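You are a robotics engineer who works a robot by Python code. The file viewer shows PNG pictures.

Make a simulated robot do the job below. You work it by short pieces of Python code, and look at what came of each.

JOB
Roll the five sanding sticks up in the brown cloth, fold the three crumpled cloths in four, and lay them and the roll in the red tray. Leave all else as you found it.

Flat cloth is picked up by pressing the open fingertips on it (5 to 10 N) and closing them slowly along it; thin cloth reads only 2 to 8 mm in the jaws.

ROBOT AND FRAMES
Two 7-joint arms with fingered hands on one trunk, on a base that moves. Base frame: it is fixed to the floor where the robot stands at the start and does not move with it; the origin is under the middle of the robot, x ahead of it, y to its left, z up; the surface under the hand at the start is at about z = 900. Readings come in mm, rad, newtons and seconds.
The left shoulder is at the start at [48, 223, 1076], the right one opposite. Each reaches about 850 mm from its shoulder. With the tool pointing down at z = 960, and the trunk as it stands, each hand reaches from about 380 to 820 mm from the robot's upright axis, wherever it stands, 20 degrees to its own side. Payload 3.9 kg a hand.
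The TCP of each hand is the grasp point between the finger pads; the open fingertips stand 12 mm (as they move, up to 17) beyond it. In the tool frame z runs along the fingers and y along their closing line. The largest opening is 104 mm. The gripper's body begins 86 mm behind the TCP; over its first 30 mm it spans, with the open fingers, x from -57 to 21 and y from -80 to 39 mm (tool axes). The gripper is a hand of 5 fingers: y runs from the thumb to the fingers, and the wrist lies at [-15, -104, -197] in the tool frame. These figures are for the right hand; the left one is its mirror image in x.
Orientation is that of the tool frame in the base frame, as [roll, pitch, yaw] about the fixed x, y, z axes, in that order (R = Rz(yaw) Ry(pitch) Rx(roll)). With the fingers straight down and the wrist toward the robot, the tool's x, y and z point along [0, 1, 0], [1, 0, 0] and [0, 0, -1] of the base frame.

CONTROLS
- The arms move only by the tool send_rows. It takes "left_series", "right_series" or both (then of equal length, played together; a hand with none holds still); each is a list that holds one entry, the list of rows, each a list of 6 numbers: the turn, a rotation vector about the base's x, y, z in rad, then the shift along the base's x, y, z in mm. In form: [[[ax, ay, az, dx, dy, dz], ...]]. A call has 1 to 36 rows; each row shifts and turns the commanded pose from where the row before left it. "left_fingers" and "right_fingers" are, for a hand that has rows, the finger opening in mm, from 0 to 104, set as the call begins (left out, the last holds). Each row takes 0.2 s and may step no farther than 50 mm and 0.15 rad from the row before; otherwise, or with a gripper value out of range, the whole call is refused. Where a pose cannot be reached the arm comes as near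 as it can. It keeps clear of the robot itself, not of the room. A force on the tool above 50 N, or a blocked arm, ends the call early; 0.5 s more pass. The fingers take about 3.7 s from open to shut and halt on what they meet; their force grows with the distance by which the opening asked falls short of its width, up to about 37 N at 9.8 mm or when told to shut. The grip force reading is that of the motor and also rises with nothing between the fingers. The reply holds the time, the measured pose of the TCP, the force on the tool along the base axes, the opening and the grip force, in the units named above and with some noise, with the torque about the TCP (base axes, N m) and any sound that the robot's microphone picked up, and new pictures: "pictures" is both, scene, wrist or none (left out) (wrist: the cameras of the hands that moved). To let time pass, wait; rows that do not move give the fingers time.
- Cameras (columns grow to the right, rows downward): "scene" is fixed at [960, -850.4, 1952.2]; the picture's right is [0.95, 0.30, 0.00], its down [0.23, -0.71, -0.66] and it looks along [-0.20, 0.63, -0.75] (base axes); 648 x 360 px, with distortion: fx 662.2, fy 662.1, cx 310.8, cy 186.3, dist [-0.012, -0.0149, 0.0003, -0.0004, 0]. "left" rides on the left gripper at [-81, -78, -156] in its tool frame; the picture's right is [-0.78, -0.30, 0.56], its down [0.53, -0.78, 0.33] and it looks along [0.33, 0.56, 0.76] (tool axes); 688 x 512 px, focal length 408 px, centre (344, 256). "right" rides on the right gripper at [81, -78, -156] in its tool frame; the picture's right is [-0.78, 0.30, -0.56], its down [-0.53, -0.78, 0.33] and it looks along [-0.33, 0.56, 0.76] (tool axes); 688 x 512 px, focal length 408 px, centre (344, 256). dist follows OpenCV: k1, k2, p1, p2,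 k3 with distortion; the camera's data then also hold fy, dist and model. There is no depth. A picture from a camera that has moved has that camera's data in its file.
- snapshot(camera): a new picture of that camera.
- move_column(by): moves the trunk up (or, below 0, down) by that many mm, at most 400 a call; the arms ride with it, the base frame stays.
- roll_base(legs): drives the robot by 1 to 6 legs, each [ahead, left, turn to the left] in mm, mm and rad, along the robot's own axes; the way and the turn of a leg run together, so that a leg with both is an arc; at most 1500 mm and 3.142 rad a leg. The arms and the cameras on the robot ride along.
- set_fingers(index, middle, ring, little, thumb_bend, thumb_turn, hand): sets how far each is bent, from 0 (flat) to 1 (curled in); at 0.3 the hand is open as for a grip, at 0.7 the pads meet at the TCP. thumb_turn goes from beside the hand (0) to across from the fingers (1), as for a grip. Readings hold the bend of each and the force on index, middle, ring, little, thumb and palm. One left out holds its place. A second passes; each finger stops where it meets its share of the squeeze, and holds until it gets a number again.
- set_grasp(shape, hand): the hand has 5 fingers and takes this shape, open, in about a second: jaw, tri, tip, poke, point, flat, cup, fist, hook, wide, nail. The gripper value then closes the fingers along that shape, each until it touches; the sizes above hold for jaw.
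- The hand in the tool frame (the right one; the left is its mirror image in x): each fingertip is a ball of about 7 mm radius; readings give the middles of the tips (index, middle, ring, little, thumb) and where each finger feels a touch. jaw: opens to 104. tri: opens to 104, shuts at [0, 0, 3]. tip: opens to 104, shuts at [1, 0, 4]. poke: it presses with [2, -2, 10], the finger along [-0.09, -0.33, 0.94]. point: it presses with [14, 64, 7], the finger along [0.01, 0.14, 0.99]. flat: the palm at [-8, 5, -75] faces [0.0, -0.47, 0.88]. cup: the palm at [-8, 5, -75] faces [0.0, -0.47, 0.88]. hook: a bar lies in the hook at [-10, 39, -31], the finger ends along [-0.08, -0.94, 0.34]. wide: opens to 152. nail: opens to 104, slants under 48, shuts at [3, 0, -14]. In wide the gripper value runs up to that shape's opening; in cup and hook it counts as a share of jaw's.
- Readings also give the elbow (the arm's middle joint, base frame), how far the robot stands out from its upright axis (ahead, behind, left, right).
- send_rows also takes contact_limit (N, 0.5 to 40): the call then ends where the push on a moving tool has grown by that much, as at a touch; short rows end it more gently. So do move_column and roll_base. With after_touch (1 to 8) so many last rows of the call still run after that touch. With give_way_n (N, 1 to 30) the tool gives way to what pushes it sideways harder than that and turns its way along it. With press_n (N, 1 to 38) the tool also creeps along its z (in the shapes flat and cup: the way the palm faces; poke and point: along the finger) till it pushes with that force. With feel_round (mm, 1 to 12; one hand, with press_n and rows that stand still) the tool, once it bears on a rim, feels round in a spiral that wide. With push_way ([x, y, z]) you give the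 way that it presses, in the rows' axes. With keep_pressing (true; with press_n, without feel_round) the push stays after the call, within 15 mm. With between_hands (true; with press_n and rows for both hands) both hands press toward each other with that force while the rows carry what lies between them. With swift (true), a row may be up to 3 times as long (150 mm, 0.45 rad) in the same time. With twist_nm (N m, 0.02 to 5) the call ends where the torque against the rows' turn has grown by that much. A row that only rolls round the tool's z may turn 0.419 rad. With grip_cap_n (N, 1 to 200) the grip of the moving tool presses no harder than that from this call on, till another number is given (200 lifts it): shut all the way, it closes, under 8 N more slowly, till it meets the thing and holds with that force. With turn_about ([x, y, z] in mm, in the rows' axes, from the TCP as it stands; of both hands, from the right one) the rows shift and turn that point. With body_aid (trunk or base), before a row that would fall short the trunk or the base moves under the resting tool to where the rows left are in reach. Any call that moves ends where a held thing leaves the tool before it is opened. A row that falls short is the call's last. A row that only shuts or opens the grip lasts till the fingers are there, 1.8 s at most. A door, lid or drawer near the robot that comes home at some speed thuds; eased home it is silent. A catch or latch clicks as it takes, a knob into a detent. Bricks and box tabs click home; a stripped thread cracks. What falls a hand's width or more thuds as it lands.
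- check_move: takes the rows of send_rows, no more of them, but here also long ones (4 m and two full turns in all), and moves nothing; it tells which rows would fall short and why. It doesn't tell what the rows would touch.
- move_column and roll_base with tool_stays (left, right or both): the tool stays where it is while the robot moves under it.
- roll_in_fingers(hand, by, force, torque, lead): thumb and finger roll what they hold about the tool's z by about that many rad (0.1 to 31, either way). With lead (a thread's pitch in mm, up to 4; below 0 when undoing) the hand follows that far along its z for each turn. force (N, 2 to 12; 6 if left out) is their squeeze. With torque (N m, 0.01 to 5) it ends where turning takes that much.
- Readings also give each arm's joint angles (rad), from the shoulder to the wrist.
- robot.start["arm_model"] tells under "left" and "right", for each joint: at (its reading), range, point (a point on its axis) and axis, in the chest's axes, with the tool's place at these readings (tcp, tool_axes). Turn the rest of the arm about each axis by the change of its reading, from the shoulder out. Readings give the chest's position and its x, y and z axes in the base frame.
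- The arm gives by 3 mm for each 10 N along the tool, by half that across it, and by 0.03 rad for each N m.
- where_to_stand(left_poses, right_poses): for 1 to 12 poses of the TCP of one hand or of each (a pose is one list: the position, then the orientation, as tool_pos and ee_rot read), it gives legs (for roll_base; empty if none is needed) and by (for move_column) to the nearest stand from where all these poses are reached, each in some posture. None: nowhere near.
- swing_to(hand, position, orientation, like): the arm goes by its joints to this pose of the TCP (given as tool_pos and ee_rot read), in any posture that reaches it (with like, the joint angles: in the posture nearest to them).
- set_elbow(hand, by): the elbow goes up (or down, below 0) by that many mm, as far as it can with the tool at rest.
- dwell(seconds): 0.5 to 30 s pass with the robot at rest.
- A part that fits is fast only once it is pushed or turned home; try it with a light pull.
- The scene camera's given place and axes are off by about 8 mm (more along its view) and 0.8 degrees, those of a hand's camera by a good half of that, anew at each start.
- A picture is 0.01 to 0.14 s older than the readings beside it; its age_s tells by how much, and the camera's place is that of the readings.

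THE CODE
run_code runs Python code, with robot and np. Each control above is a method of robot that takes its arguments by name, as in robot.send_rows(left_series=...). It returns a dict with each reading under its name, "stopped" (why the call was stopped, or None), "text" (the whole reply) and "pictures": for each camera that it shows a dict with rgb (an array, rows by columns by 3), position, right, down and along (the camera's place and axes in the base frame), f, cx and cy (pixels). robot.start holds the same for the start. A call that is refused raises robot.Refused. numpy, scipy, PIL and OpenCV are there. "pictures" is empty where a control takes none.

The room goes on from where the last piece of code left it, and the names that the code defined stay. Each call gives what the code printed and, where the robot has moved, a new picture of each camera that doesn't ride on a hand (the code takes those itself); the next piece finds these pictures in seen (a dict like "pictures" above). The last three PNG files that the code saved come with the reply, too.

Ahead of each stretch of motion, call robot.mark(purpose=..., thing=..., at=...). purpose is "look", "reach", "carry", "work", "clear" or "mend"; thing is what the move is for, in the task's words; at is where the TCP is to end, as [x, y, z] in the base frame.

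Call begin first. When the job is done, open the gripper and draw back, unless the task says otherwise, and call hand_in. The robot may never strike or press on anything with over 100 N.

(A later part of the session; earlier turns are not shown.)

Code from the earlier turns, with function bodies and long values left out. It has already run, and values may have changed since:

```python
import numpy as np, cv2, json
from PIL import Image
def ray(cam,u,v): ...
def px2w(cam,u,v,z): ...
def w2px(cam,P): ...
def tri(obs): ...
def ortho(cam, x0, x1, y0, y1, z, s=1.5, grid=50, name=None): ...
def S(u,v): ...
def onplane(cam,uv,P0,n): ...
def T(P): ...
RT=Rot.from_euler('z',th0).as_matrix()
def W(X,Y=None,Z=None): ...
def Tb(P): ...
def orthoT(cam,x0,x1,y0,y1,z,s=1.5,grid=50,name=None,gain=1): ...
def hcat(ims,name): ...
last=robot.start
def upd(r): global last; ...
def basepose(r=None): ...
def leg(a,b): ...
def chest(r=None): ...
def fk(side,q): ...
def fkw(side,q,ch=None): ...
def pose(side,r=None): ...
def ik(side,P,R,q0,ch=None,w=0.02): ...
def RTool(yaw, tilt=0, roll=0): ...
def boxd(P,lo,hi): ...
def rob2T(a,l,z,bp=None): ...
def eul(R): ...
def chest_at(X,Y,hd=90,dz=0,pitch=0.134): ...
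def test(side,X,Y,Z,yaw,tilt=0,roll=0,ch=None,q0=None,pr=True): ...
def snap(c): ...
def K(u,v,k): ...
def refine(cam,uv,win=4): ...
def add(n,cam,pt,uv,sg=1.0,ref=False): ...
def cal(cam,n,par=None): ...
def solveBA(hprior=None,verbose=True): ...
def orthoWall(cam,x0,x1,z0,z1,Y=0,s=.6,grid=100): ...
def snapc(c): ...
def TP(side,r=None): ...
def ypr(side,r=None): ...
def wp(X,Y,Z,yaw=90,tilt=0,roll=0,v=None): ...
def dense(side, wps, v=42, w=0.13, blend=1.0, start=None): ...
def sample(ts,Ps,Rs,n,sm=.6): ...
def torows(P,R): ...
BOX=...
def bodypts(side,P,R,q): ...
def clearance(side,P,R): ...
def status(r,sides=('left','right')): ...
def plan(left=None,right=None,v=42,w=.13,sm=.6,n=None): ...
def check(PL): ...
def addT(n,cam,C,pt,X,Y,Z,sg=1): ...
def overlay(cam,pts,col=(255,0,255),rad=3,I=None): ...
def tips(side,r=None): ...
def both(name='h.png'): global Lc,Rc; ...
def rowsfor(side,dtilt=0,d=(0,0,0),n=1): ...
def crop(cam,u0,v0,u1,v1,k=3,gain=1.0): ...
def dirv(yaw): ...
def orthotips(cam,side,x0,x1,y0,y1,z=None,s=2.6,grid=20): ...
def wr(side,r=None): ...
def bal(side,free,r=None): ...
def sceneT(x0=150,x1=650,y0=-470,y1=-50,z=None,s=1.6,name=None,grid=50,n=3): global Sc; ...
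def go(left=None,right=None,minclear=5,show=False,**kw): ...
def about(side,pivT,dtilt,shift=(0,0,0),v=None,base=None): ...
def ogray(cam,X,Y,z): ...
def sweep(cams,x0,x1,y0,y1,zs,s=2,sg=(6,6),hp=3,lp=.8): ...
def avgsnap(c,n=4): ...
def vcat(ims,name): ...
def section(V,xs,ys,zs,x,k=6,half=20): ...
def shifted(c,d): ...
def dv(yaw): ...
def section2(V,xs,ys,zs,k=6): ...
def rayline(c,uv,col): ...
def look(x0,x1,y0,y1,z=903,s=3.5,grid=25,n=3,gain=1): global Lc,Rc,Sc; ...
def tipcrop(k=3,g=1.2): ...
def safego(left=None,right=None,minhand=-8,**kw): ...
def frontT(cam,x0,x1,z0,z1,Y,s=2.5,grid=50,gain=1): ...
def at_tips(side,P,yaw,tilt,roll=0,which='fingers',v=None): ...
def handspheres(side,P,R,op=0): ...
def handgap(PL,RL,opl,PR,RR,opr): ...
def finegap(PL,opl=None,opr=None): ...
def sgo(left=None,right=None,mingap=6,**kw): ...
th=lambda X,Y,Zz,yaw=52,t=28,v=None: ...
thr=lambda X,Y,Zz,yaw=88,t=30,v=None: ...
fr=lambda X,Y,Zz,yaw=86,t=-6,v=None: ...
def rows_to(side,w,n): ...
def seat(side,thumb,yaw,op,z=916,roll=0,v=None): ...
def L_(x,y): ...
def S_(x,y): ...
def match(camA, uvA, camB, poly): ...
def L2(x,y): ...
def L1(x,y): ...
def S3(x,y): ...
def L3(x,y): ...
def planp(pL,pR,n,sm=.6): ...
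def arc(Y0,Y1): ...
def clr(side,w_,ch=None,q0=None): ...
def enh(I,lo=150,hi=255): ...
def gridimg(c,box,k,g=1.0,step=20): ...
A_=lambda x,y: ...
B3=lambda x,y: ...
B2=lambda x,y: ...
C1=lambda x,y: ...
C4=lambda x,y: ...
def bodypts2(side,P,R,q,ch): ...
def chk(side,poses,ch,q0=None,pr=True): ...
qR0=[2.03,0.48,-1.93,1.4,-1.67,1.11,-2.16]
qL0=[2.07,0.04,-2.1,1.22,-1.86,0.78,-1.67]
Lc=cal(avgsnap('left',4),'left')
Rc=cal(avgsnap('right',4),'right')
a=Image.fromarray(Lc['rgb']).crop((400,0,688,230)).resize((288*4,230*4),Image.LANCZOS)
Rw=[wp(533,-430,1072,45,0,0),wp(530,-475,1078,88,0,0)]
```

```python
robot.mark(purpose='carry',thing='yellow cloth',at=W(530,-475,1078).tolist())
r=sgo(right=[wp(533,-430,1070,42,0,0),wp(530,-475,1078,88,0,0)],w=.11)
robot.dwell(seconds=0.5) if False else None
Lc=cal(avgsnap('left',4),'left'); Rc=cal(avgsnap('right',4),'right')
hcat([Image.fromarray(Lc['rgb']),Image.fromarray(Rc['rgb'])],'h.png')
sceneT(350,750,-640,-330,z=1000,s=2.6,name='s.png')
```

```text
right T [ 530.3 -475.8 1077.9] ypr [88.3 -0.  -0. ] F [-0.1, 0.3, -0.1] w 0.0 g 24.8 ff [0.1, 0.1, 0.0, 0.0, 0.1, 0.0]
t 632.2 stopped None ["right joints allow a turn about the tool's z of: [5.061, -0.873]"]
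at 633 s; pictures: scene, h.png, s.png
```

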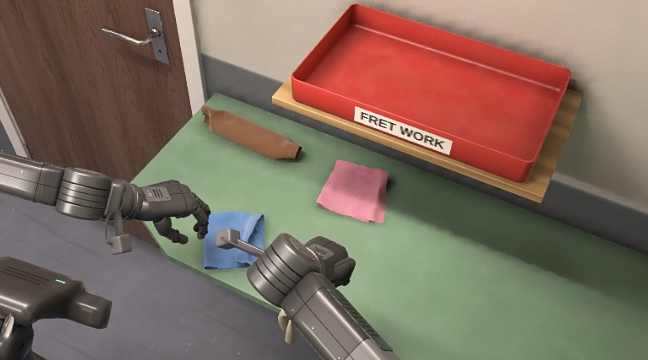

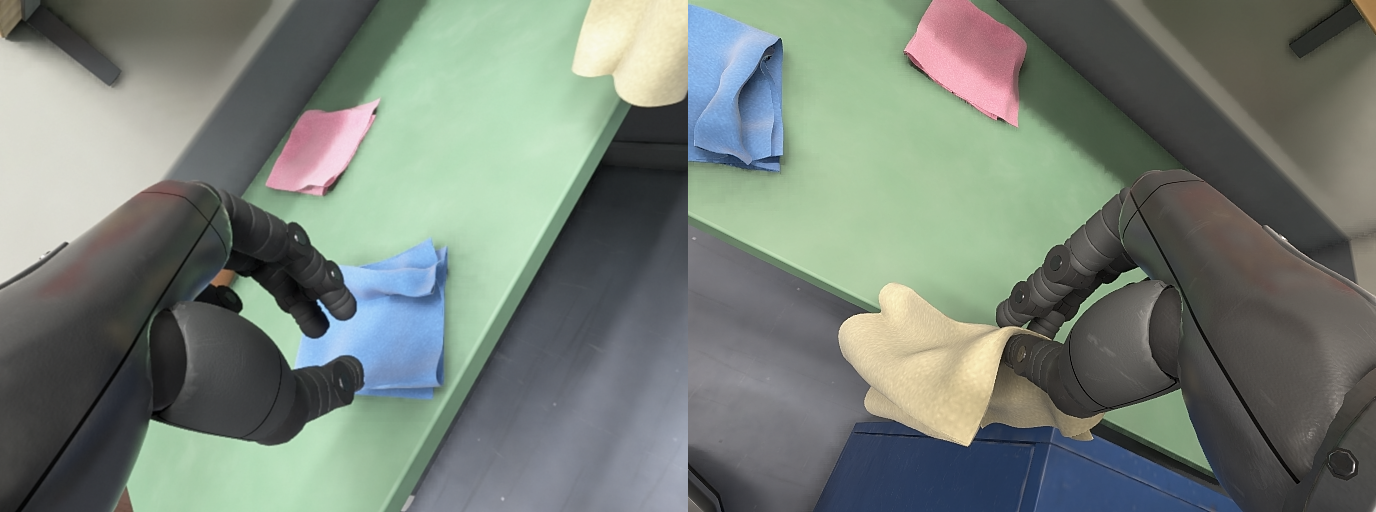

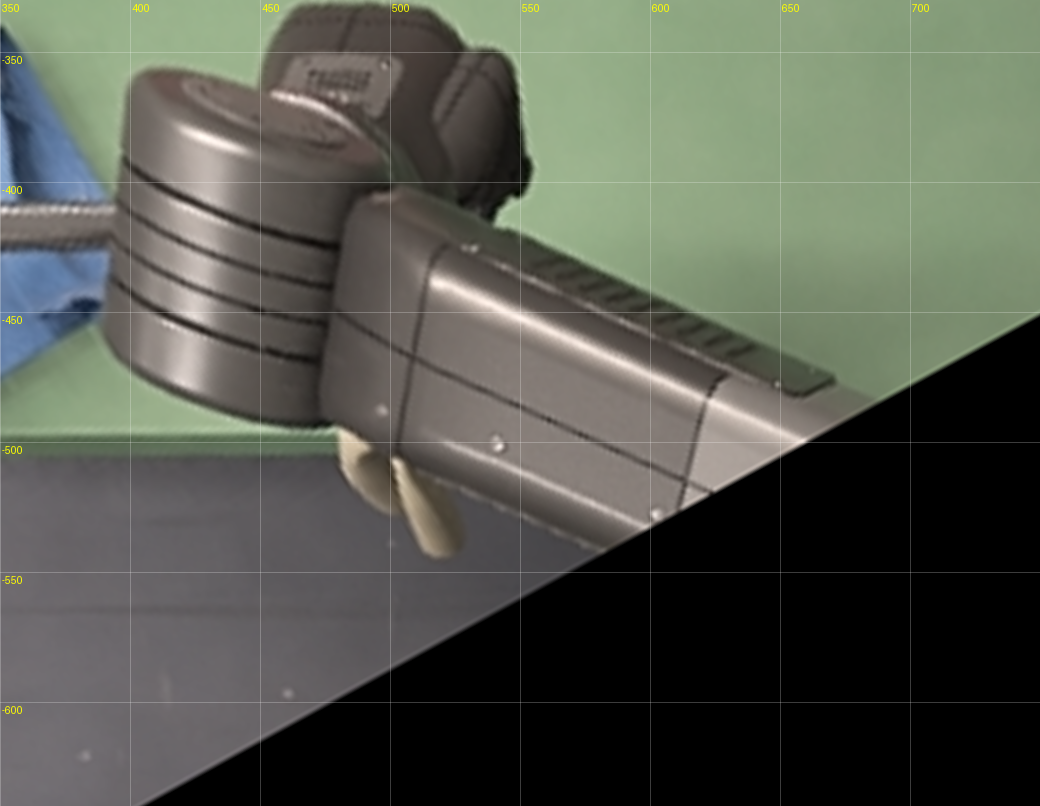

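```python
Rw=[wp(530,-492,1010,88,-6,0),wp(530,-484,958,89,-12,0),wp(530,-445,932,90,-14,0,v=25),wp(530,-360,925,90,-14,0,v=25),wp(530,-305,923,90,-14,0,v=25)]
go(right=Rw,dry=True)
print(last['text'][-900:])
```

```text
right rows 13 near {} ikerr 0.0 q [ 2.12  0.62 -2.03  1.49 -1.52  1.12 -2.28]
hands apart (114, 'cam', 'cam', 2)
every row is in reach
right fingertips at the last pose, as now bent (base frame): [[825.0, -149.0, 920.0], [844.0, -151.0, 919.0], [862.0, -144.0, 987.0], [874.0, -146.0, 993.0], [835.0, -163.0, 924.0]]
142]
left_elbow: [140.0, -365.0, 1204.0]
right_tool_pos: [804.4, -317.6, 1077.9]
right_ee_rot: [3.142, 0.0, 2.923]
right_contact_force: [-0.1, 0.3, -0.1]
right_moment: [-0.02, -0.01, 0.0]
right_width: 0.0
right_finger_force: 24.8
right_shape: tri
right_bend: [0.71, 0.71, 1.0, 1.0, 0.65, 1.0]
right_finger forces: [0.1, 0.1, 0.0, 0.0, 0.1, 0.0]
right_fingertips: [[10.3, -0.6, 3.2], [-8.8, 0.9, 4.4], [-24.5, -4.8, -65.5], [-37.7, -6.3, -71.0], [-3.0, -12.4, 2.1]]
right_joint angles: [2.623, 0.923, -1.909, 2.171, -1.503, 1.4, -1.906]
right_elbow: [1038.0, -604.0, 1246.0]
right joints allow a turn about the tool's z of: [5.061, -0.873]
trunk travel left (down, up): [-202.0, 190.0]
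robot x, y, heading: [537.8, -691.0, 1.377]
stands out: [490.0, 410.0, 520.0, 540.0]
chest position: [540.6, -683.7, 1084.9]
chest axes: [[0.1874, 0.9736, -0.1301], [-0.982, 0.189, 0.0002], [0.0247, 0.1277, 0.9915]]
at 633 s; pictures: scene
```

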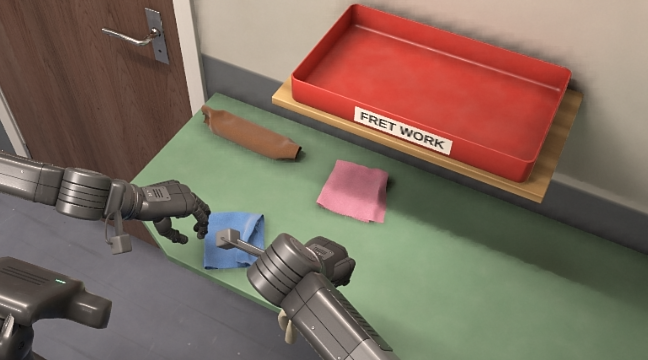

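```python
robot.mark(purpose='work',thing='yellow cloth',at=W(530,-305,923).tolist())
r=sgo(right=Rw)
look(400,660,-470,-250,z=905,s=3.5)
sceneT(350,750,-500,-220,z=905,s=2.6,name='s.png')
```

```text
right T [ 530.  -304.7  922.5] ypr [ 89.6 -14.   -0.1] F [0.0, 0.0, 0.0] w 0.0 g 25.4 ff [0.0, 0.0, 0.0, 0.0, 0.0, 0.0]
t 636.2 stopped None ["right joints allow a turn about the tool's z of: [1.745, -0.524]"]
at 636 s; pictures: scene, h.png, o.png, s.png
```

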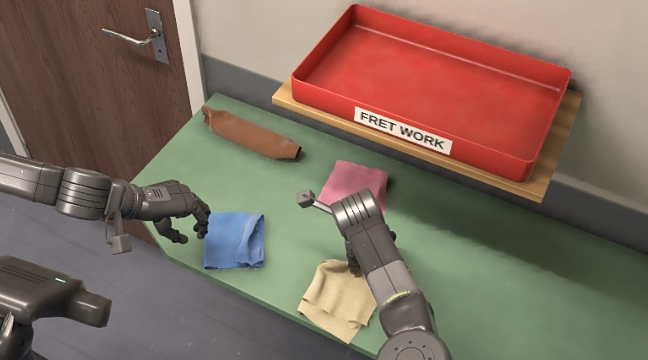

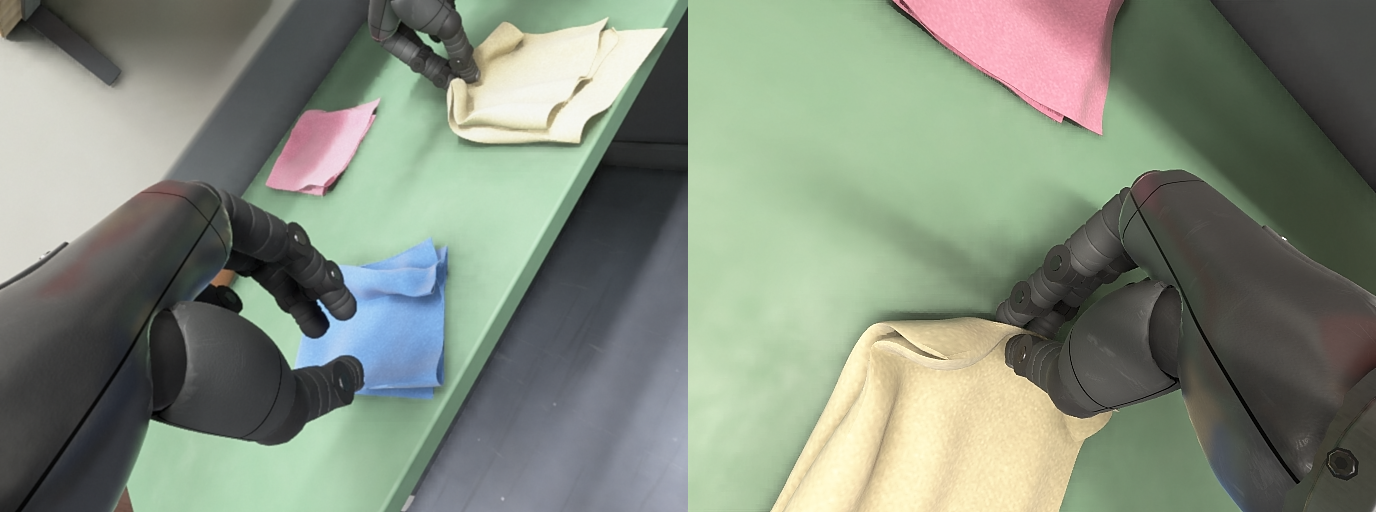

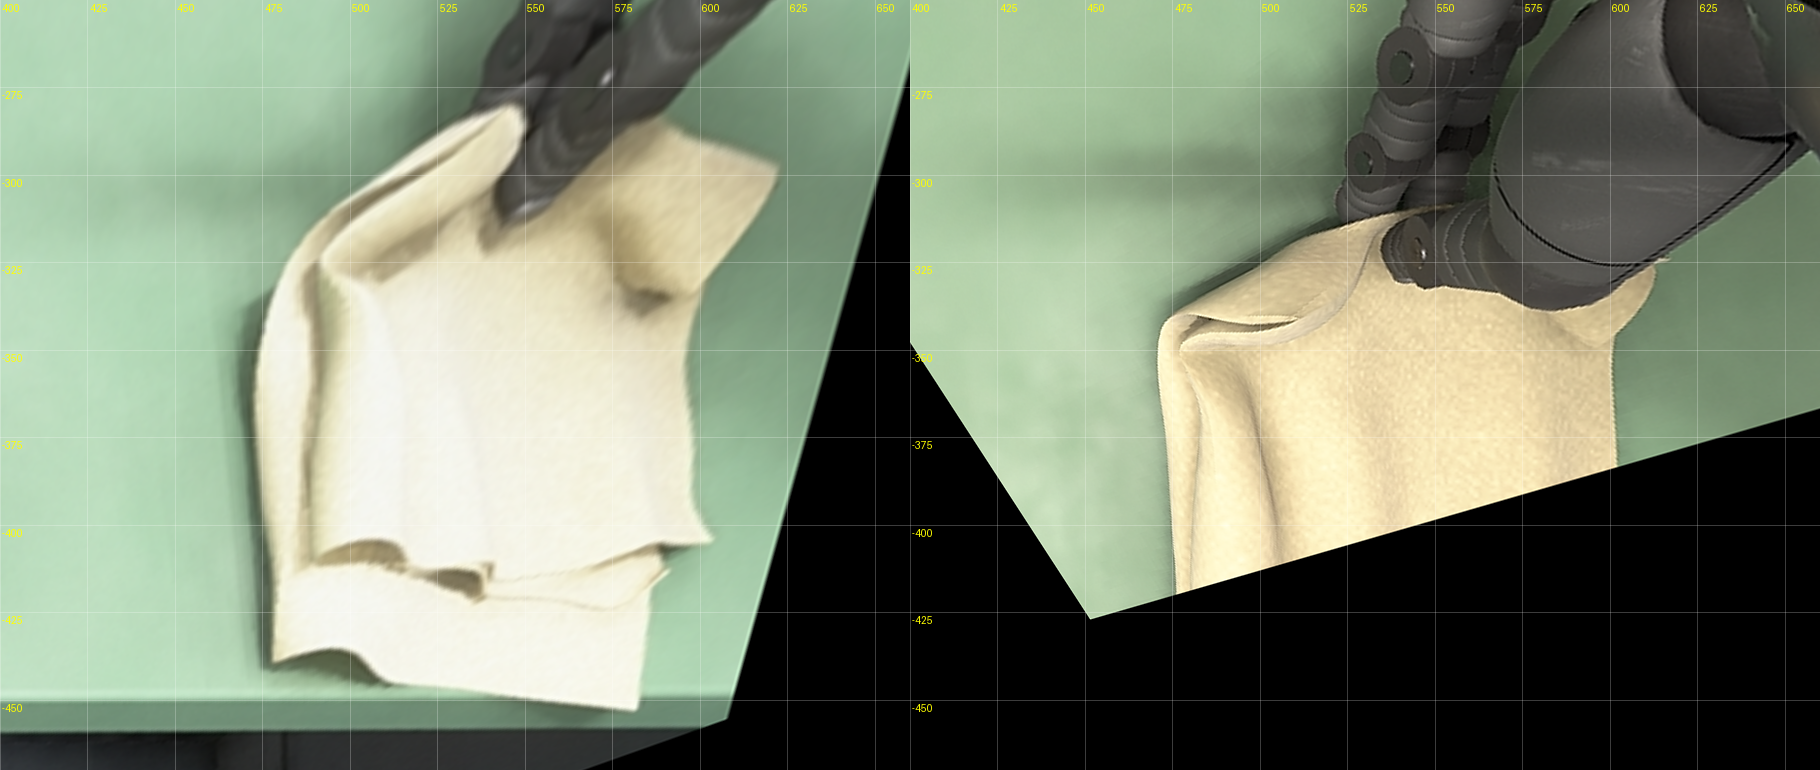

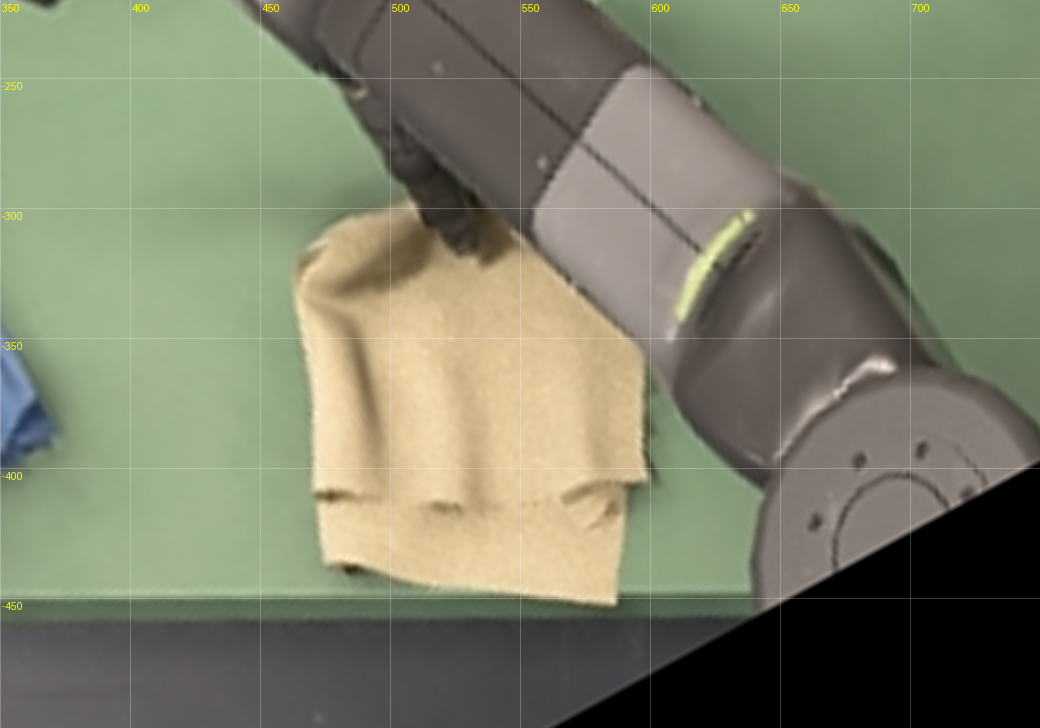

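```python
Lc=cal(avgsnap('left',8),'left'); Rc=cal(avgsnap('right',8),'right')
def zoom(c,x0,y0,x1,y1,k,name=None,step=20):
    from PIL import ImageDraw
    im=Image.fromarray(c['rgb']).crop((x0,y0,x1,y1)).resize(((x1-x0)*k,(y1-y0)*k),Image.LANCZOS); d=ImageDraw.Draw(im)
    for x in range((x0//step+1)*step,x1,step):
        d.line([((x-x0+.5)*k,0),((x-x0+.5)*k,8)],fill=(255,0,0)); d.text(((x-x0)*k+3,8),str(x),fill=(255,0,0))
    for y in range((y0//step+1)*step,y1,step):
        d.line([(0,(y-y0+.5)*k),(8,(y-y0+.5)*k)],fill=(255,0,0)); d.text((10,(y-y0)*k-3),str(y),fill=(255,0,0))
    if name: im.save(name)
    return im
zoom(Lc,420,0,680,160,5,'a.png'); zoom(Rc,100,270,450,500,4,'b.png')
```

```text
at 636 s; pictures: a.png, b.png
```

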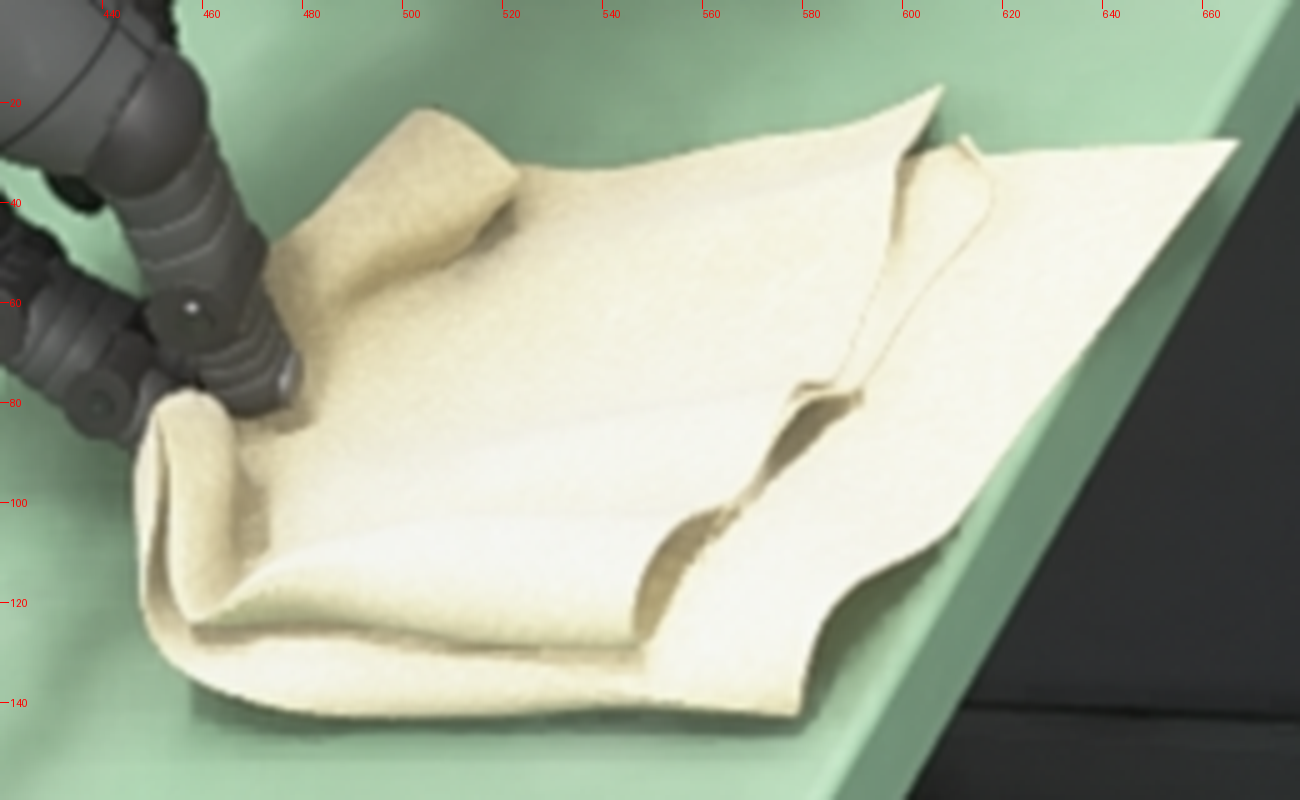

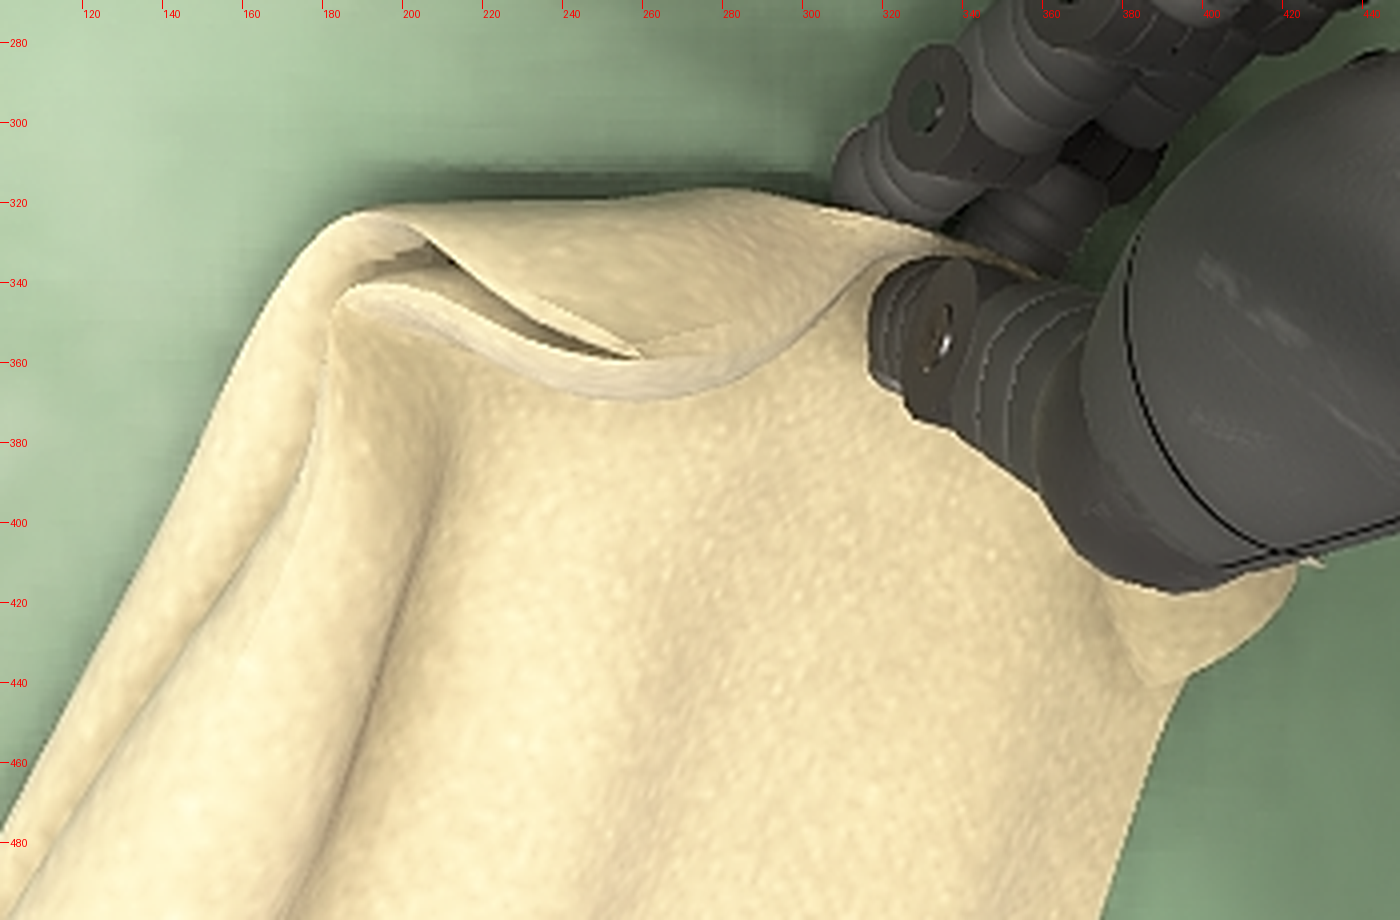

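```python
Sc=snapc('scene'); Sc['rgb']=np.mean([snapc('scene')['rgb'] for _ in range(8)],0).astype(np.uint8)
def T3(obs):
    P,res=tri(obs); return Tb(P).round(1),np.round(res,1)
print('apex',T3([(Lc,452,81),(Rc,259,358)]))
print('valley',T3([(Lc,458,124),(Rc,183,346)]))
print('right loop near',T3([(Lc,523,35),(Rc,388,441)]))
zoom(Sc,285,240,400,350,9,'s.png',10)
print(Tb(Lc['position']),Tb(Rc['position']),Tb(Sc['position']))
```

```text
apex (array([ 494.7, -342.2,  953.3]), array([0.6, 0.6]))
valley (array([ 472.7, -349.8,  928.5]), array([1.2, 1.2]))
right loop near (array([ 582.7, -347.7,  919.5]), array([2.6, 2.6]))
[ 285.4298324  -582.8763024  1148.25389203] [ 449.7364051  -347.35451538 1099.44024476] [ 785.7884125  -971.63030404 1957.65204016]
at 636 s; pictures: s.png
```

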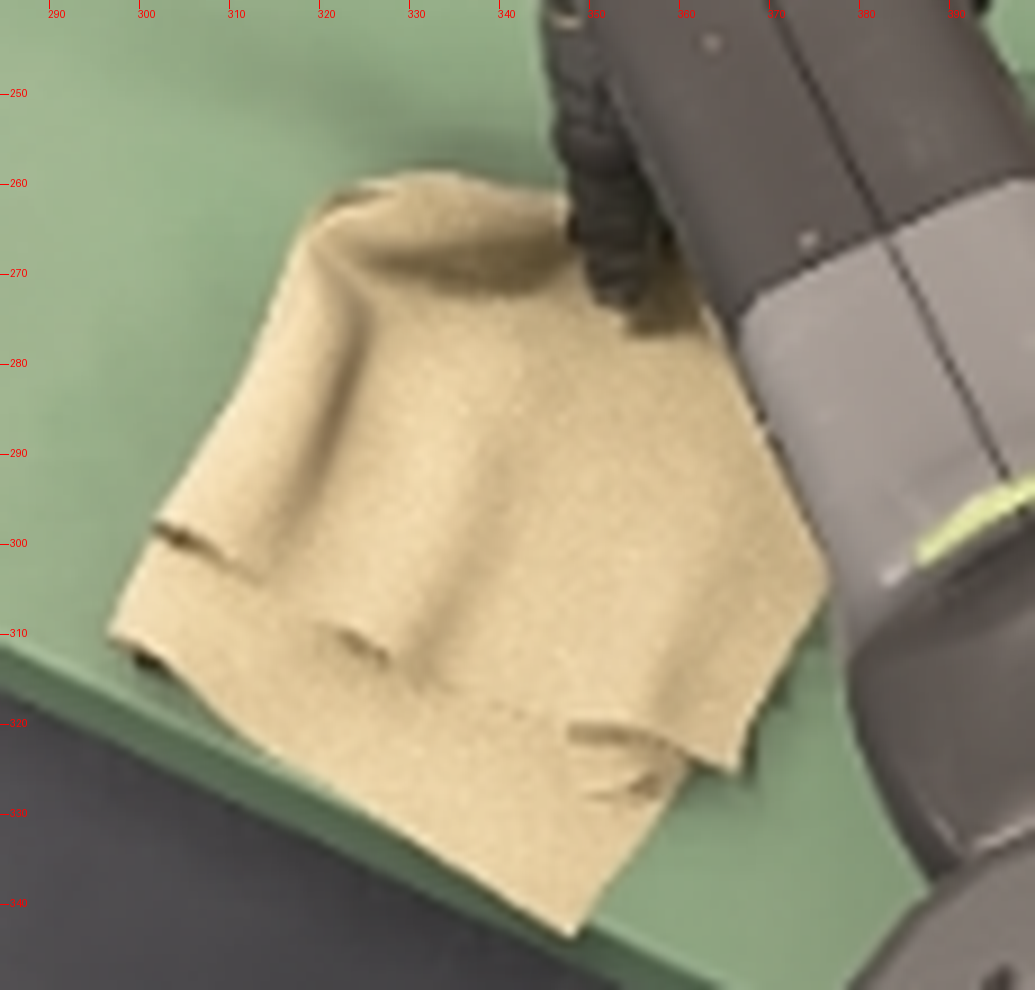

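```python
pR,RR_=pose('right')
for yaw in (85,100,112):
    for tilt in (10,22,32):
        row=[]
        for roll in (-15,-25,-35,-45):
            w_=wp(488,-338,942,yaw,tilt,roll)
            g=handgap(w_[0],w_[1],32,pR,RR_,0); q,e,er=test('left',488,-338,942,yaw,tilt,roll,pr=False)
            row.append((roll,g[0],tuple(int(i) for i in g[1]),round(e+er*200)))
        print(yaw,tilt,row)
```

```text
85 10 [(-15, 4.8, (11, 14), 0), (-25, 12.6, (4, 1), 0), (-35, 12.0, (4, 1), 0), (-45, 11.4, (4, 1), 0)]
85 22 [(-15, 12.7, (6, 3), 0), (-25, 12.5, (4, 1), 0), (-35, 11.9, (4, 1), 0), (-45, 11.4, (4, 1), 0)]
85 32 [(-15, 11.3, (6, 3), 0), (-25, 12.8, (4, 1), 0), (-35, 12.3, (4, 1), 23), (-45, 11.8, (4, 1), 9)]
100 10 [(-15, 10.7, (11, 14), 0), (-25, 17.6, (4, 1), 0), (-35, 17.0, (4, 1), 0), (-45, 16.5, (4, 1), 0)]
100 22 [(-15, 17.8, (6, 3), 0), (-25, 17.5, (4, 1), 0), (-35, 16.9, (4, 1), 0), (-45, 16.3, (4, 1), 1)]
100 32 [(-15, 14.7, (6, 3), 0), (-25, 17.5, (4, 1), 0), (-35, 16.9, (4, 1), 0), (-45, 16.4, (4, 1), 8)]
112 10 [(-15, 7.8, (14, 13), 0), (-25, 15.6, (14, 13), 0), (-35, 21.0, (4, 1), 0), (-45, 20.5, (4, 1), 0)]
112 22 [(-15, 21.3, (6, 3), 0), (-25, 21.4, (4, 1), 0), (-35, 20.8, (4, 1), 0), (-45, 20.2, (4, 1), 0)]
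112 32 [(-15, 16.9, (6, 3), 0), (-25, 21.2, (4, 1), 0), (-35, 20.6, (4, 1), 0), (-45, 20.1, (4, 1), 0)]
at 636 s; pictures: none, as the robot has not moved
```

```python
print(BOX); print(basepose(), qR0, qL0)
for bx,dz in ((338,130),(338,185),(370,160)):
    ch=chest_at(bx,-797,90,dz); print('stand',bx,dz)
    for yl,rl in ((72,-38),(80,-30)):
        chk('left',[(510,-310,1400,yl,5,rl),(510,-200,1340,yl,5,rl),(510,-75,1242,yl,8,rl),(510,-60,1250,yl,15,rl)],ch,qL0)
    chk('right',[(612,-310,1400,92,5,10),(612,-200,1340,92,5,10),(612,-75,1242,92,8,10),(612,-60,1250,92,15,10)],ch,qR0)
for yl,rl,rr,yr in ((72,-38,10,92),(80,-30,15,92),(72,-38,5,90),(80,-25,20,95),(75,-35,10,85),(80,-35,15,80)):
    a=wp(510,-75,1242,yl,8,rl); b=wp(612,-75,1242,yr,8,rr); print(yl,rl,rr,yr,handgap(a[0],a[1],30,b[0],b[1],30))
```

```text
{'shelf': ([328, -262, 1198], [796, 0, 1218]), 'trayF': ([360, -259, 1216], [766, -248, 1270]), 'wall': ([-2000, -2, 0], [2000, 100, 2500]), 'table': ([10, -450, 870], [1150, 0, 900.7]), 'cab': ([680, -1400, 0], [1200, -460, 904]), 'can': ([770, -970, 890], [900, -840, 1030]), 'wallbox': ([968, -1500, 1075], [1200, -572, 1900]), 'side': ([1125, -2000, 0], [1400, 0, 2500]), 'scale': ([750, -740, 900], [930, -540, 926]), 'trayL': ([359, -259, 1216], [369, -10, 1270]), 'trayR': ([757, -259, 1216], [767, -10, 1270]), 'trayB': ([360, -20, 1216], [766, -10, 1270])}
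[ 338.43102766 -892.49285124    1.56549556] [2.03, 0.48, -1.93, 1.4, -1.67, 1.11, -2.16] [2.07, 0.04, -2.1, 1.22, -1.86, 0.78, -1.67]
stand 338 130
   l (510, -310, 1400, 72, 5, -38) err 0 (153, 'knuck', 'trayF') [ 2.4  0.1 -1.4  1.2 -1.3  1.1 -2. ]
   l (510, -200, 1340, 72, 5, -38) err 0 (97, 'body', 'trayF') [ 2.2 -0.  -1.4  0.8 -1.3  1.  -2.3]
   l (510, -75, 1242, 72, 8, -38) err 26 (4, 'knuck', 'trayB') [ 2.  -0.3 -1.3  0.1 -1.2  0.9 -2.9]
   l (510, -60, 1250, 72, 15, -38) err 24 (4, 'knuck', 'wall') [ 1.9 -0.3 -1.2  0.1 -1.3  0.8 -3. ]
   l (510, -310, 1400, 80, 5, -30) err 0 (161, 'knuck', 'trayF') [ 2.5  0.  -1.5  1.1 -1.3  1.2 -1.9]
   l (510, -200, 1340, 80, 5, -30) err 0 (103, 'body', 'trayF') [ 2.3 -0.1 -1.6  0.8 -1.3  1.1 -2.2]
   l (510, -75, 1242, 80, 8, -30) err 18 (16, 'knuck', 'trayB') [ 2.  -0.4 -1.5  0.1 -1.3  0.9 -2.7]
   l (510, -60, 1250, 80, 15, -30) err 14 (14, 'knuck', 'wall') [ 2.  -0.4 -1.5  0.1 -1.3  0.8 -2.7]
   r (612, -310, 1400, 92, 5, 10) err 0 (103, 'elbow', 'wallbox') [ 2.6  0.9 -1.6  1.4 -1.4  1.6 -2.5]
   r (612, -200, 1340, 92, 5, 10) err 0 (119, 'body', 'trayF') [ 2.4  0.8 -1.6  1.2 -1.4  1.4 -2.6]
   r (612, -75, 1242, 92, 8, 10) err 0 (31, 'knuck', 'trayB') [ 2.1  0.6 -1.7  0.9 -1.4  1.1 -2.8]
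   r (612, -60, 1250, 92, 15, 10) err 0 (25, 'knuck', 'wall') [ 2.1  0.6 -1.7  0.9 -1.5  1.  -2.8]
stand 338 185
   l (510, -310, 1400, 72, 5, -38) err 0 (153, 'knuck', 'trayF') [ 2.3  0.2 -1.5  1.4 -1.3  0.9 -1.9]
   l (510, -200, 1340, 72, 5, -38) err 0 (97, 'body', 'trayF') [ 2.1  0.1 -1.5  1.  -1.3  0.9 -2.2]
   l (510, -75, 1242, 72, 8, -38) err 15 (4, 'knuck', 'trayB') [ 1.9 -0.3 -1.4  0.1 -1.2  0.8 -3. ]
   l (510, -60, 1250, 72, 15, -38) err 14 (4, 'knuck', 'wall') [ 1.8 -0.3 -1.1  0.2 -1.5  0.8 -3. ]
   l (510, -310, 1400, 80, 5, -30) err 0 (161, 'knuck', 'trayF') [ 2.4  0.1 -1.6  1.3 -1.4  1.1 -1.8]
   l (510, -200, 1340, 80, 5, -30) err 0 (103, 'body', 'trayF') [ 2.2  0.  -1.6  1.  -1.4  1.  -2. ]
   l (510, -75, 1242, 80, 8, -30) err 5 (16, 'knuck', 'trayB') [ 1.9 -0.4 -1.5  0.1 -1.3  0.8 -2.7]
   l (510, -60, 1250, 80, 15, -30) err 0 (14, 'knuck', 'wall') [ 1.9 -0.4 -1.5  0.1 -1.3  0.7 -2.8]
   r (612, -310, 1400, 92, 5, 10) err 0 (80, 'elbow', 'wallbox') [ 2.5  1.  -1.6  1.6 -1.4  1.5 -2.4]
   r (612, -200, 1340, 92, 5, 10) err 0 (109, 'elbow', 'wallbox') [ 2.3  0.9 -1.7  1.4 -1.5  1.3 -2.6]
   r (612, -75, 1242, 92, 8, 10) err 0 (31, 'knuck', 'trayB') [ 2.   0.7 -1.7  1.  -1.5  1.  -2.8]
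   r (612, -60, 1250, 92, 15, 10) err 0 (25, 'knuck', 'wall') [ 2.   0.7 -1.7  1.  -1.6  0.9 -2.7]
stand 370 160
   l (510, -310, 1400, 72, 5, -38) err 0 (153, 'knuck', 'trayF') [ 2.3  0.2 -1.5  1.4 -1.3  1.  -2. ]
   l (510, -200, 1340, 72, 5, -38) err 0 (97, 'body', 'trayF') [ 2.1  0.1 -1.5  1.  -1.3  0.9 -2.3]
   l (510, -75, 1242, 72, 8, -38) err 9 (4, 'knuck', 'trayB') [ 1.9 -0.3 -1.3  0.1 -1.2  0.9 -3. ]
   l (510, -60, 1250, 72, 15, -38) err 8 (4, 'knuck', 'wall') [ 1.8 -0.2 -1.1  0.3 -1.5  0.8 -3. ]
   l (510, -310, 1400, 80, 5, -30) err 0 (161, 'knuck', 'trayF') [ 2.5  0.2 -1.6  1.3 -1.3  1.1 -1.8]
   l (510, -200, 1340, 80, 5, -30) err 0 (103, 'body', 'trayF') [ 2.2  0.1 -1.6  1.  -1.4  1.  -2.1]
   l (510, -75, 1242, 80, 8, -30) err 0 (16, 'knuck', 'trayB') [ 2.  -0.2 -1.5  0.3 -1.3  0.9 -2.7]
   l (510, -60, 1250, 80, 15, -30) err 0 (14, 'knuck', 'wall') [ 2.  -0.2 -1.6  0.4 -1.4  0.7 -2.6]
   r (612, -310, 1400, 92, 5, 10) err 0 (69, 'elbow', 'wallbox') [ 2.6  0.9 -1.6  1.6 -1.4  1.5 -2.4]
   r (612, -200, 1340, 92, 5, 10) err 0 (99, 'elbow', 'wallbox') [ 2.4  0.8 -1.7  1.3 -1.5  1.3 -2.5]
   r (612, -75, 1242, 92, 8, 10) err 0 (31, 'knuck', 'trayB') [ 2.1  0.6 -1.7  1.  -1.5  1.  -2.7]
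   r (612, -60, 1250, 92, 15, 10) err 0 (25, 'knuck', 'wall') [ 2.1  0.6 -1.7  1.  -1.6  0.9 -2.7]
72 -38 10 92 (60.7, (np.int64(4), np.int64(4)))
80 -30 15 92 (52.3, (np.int64(14), np.int64(14)))
72 -38 5 90 (57.1, (np.int64(14), np.int64(14)))
80 -25 20 95 (57.6, (np.int64(14), np.int64(14)))
75 -35 10 85 (48.6, (np.int64(14), np.int64(14)))
80 -35 15 80 (46.9, (np.int64(14), np.int64(14)))
at 636 s; pictures: none, as the robot has not moved
```

```python
def pinchpose(P,yaw,tilt,roll,back=0,yo=3,v=None):
    R=RTool(yaw,tilt,roll); return (W(*P)+R@np.array([0,yo,-3.-back]),R,v)
PL_=(493,-338,937); o=(103,20,-17)
w1=pinchpose(PL_,*o,back=38); w2=pinchpose(PL_,*o)
print(Tb(w1[0]),Tb(w2[0]),handgap(w1[0],w1[1],34,pR,RR_,0),handgap(w2[0],w2[1],34,pR,RR_,0))
Lw=[wp(400,-400,1005,88,20,-17),w1]
go(left=Lw,dry=True); print(finegap(plan(Lw,None),34,0))
```

```text
[ 483.70245278 -351.01611238  974.86999385] [ 491.73193868 -336.40656059  940.721958  ] (5.4, (np.int64(9), np.int64(14))) (15.6, (np.int64(4), np.int64(1)))
left rows 9 near {} ikerr 0.0 q [ 2.   -0.05 -1.77  1.63 -2.33  1.46 -1.06]
hands apart (-7, 'body', 'cam', 8)
every row is in reach
left fingertips at the last pose, as now bent (base frame): [[791.0, -172.0, 978.0], [774.0, -171.0, 973.0], [742.0, -210.0, 1015.0], [730.0, -212.0, 1018.0], [783.0, -199.0, 967.0]]
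(5.1, (np.int64(9), np.int64(14)), 8)
at 636 s; pictures: scene
```

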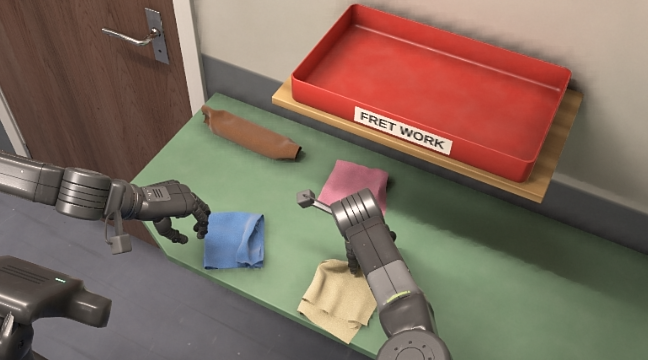

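```python
o=(103,22,-23)
w2=pinchpose(PL_,*o); w1=(w2[0]+RT@np.array([-30,-11,22.]),w2[1],None)
print(Tb(w1[0]),Tb(w2[0]),handgap(w1[0],w1[1],34,pR,RR_,0),handgap(w2[0],w2[1],34,pR,RR_,0))
Lw=[wp(385,-395,985,88,21,-22),w1]
print(finegap(plan(Lw,None),34,0))
robot.mark(purpose='reach',thing='yellow cloth',at=w2[0].tolist())
r=sgo(left=Lw,lf=34,mingap=14)
print(Tb(tips('left')).round())
both()
```

```text
[ 461.46484462 -347.56139343  962.68425149] [ 491.46484462 -336.56139343  940.68425149] (18.3, (np.int64(9), np.int64(14))) (15.4, (np.int64(4), np.int64(1)))
(18.3, (np.int64(9), np.int64(14)), 9)
left T [ 461.  -347.6  962.8] ypr [102.9  21.9 -22.8] F [-1.1, 1.0, -0.6] w 32.5 g 0.2 ff [0.0, 0.0, 0.1, 0.1, 0.0, 0.0]
t 639.1 stopped None ["left joints allow a turn about the tool's z of: [2.618, -1.745]"]
[[ 465. -324.  971.]
 [ 449. -324.  965.]
 [ 422. -379.  999.]
 [ 410. -384.  999.]
 [ 467. -368.  951.]]
at 639 s; pictures: scene, h.png
```

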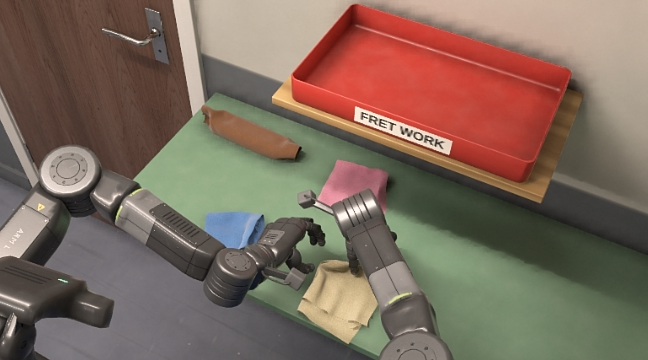

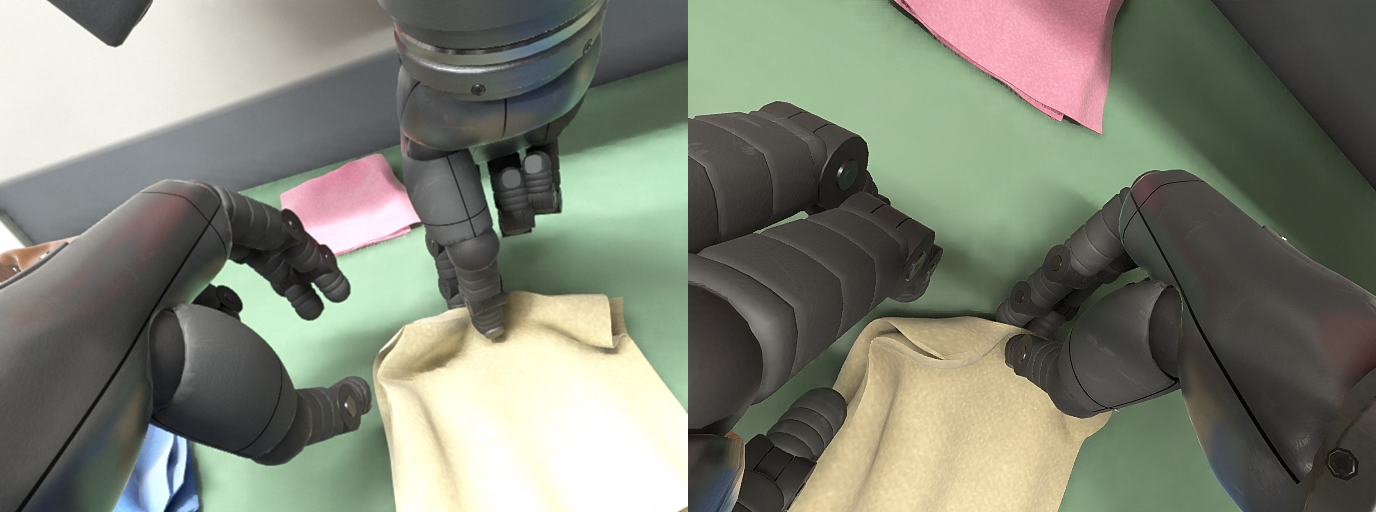

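```python
from PIL import ImageDraw
def overlay(c,pts,x0,y0,x1,y1,k,name=None):
    im=zoom(c,x0,y0,x1,y1,k); d=ImageDraw.Draw(im)
    for P,rad,col in pts:
        u,v=np.ravel(w2px(c,np.array(P)))[:2]; rr=rad*408/np.linalg.norm(np.array(P)-c['position'])*k
        u=(u-x0+.5)*k; v=(v-y0+.5)*k; d.ellipse([u-rr,v-rr,u+rr,v+rr],outline=col)
    if name: im.save(name)
    return im
Lc=cal(avgsnap('left',6),'left'); Rc=cal(avgsnap('right',6),'right')
tp=np.array(last['left_fingertips'])[[0,1,4]]@w2[1].T+w2[0]; print(Tb(tp).round())
pts=[(p,7,(255,0,0)) for p in tp]+[(W(*PL_),2,(0,0,255)),(W(495,-342,953),1,(0,160,0)),(W(473,-350,928),1,(0,160,0))]
overlay(Lc,pts,330,250,660,440,4,'a.png'); overlay(Rc,pts,100,230,450,500,3,'b.png')
```

```text
[[ 496. -313.  949.]
 [ 479. -313.  943.]
 [ 498. -357.  929.]]
at 639 s; pictures: a.png, b.png
```

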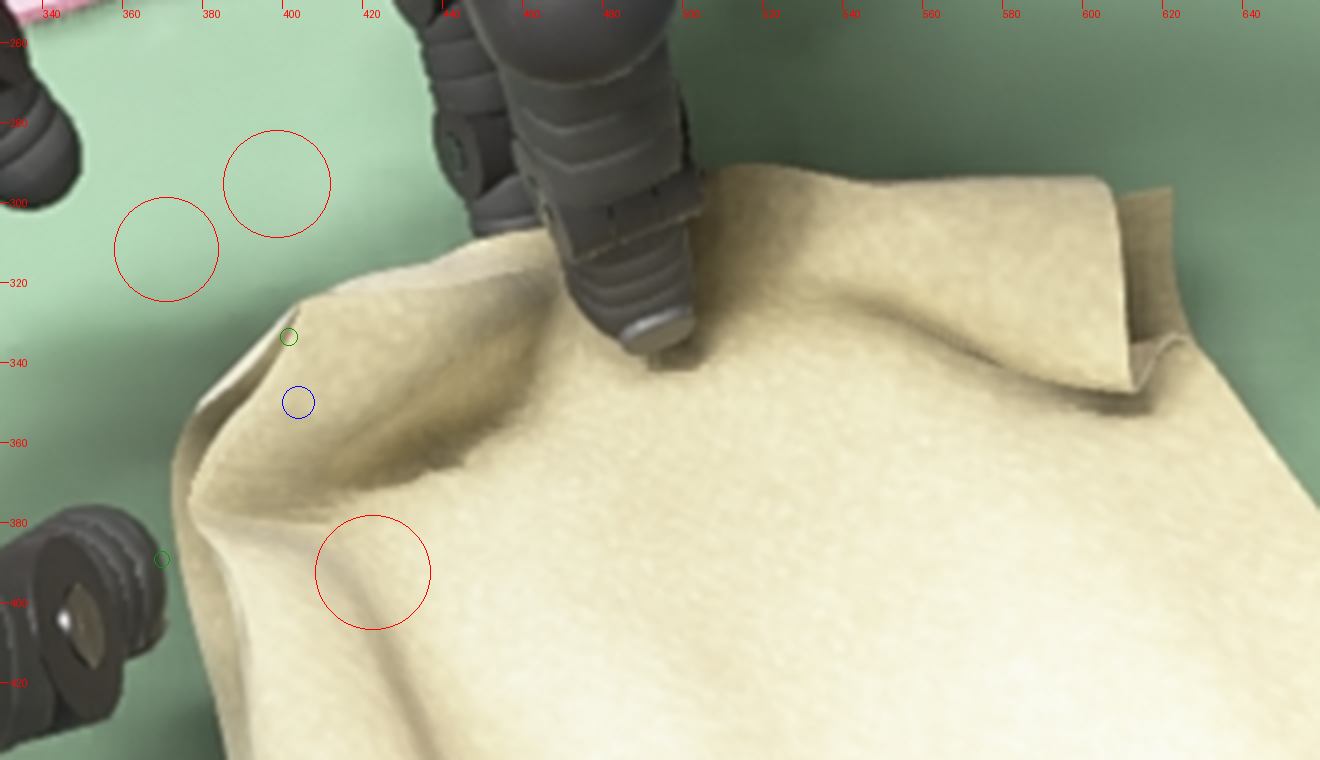

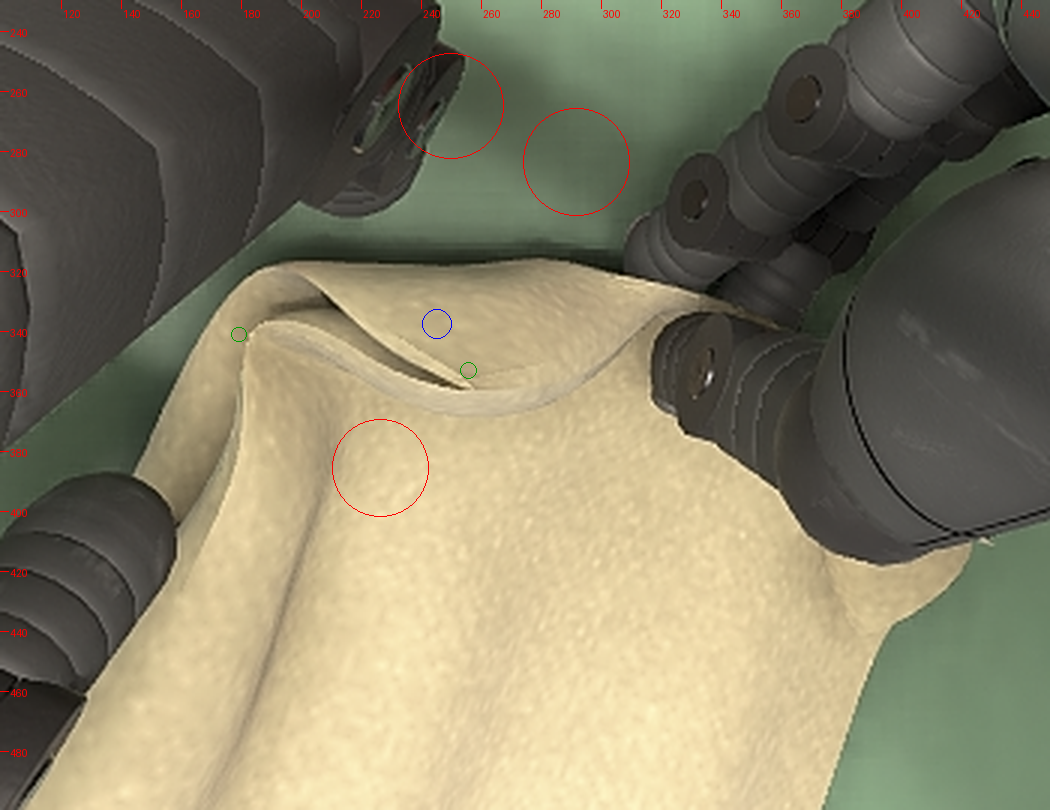

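```python
print('apex',T3([(Lc,403,327),(Rc,258,358)]))
print('valley',T3([(Lc,377,374),(Rc,184,342)]))
print('inner right apex',T3([(Lc,622,297),(Rc,430,411)]))
print('outer right valley',T3([(Lc,613,346),(Rc,388,441)]))
zoom(Rc,360,370,460,470,8,'b.png',10)
```

```text
apex (array([ 496. , -343. ,  957.6]), array([0.7, 0.7]))
valley (array([ 476.2, -348.5,  934.9]), array([2.5, 2.5]))
inner right apex (array([ 595.9, -327.2,  931.3]), array([0.5, 0.5]))
outer right valley (array([ 582.2, -348.8,  926.3]), array([0.2, 0.2]))
at 639 s; pictures: b.png
```

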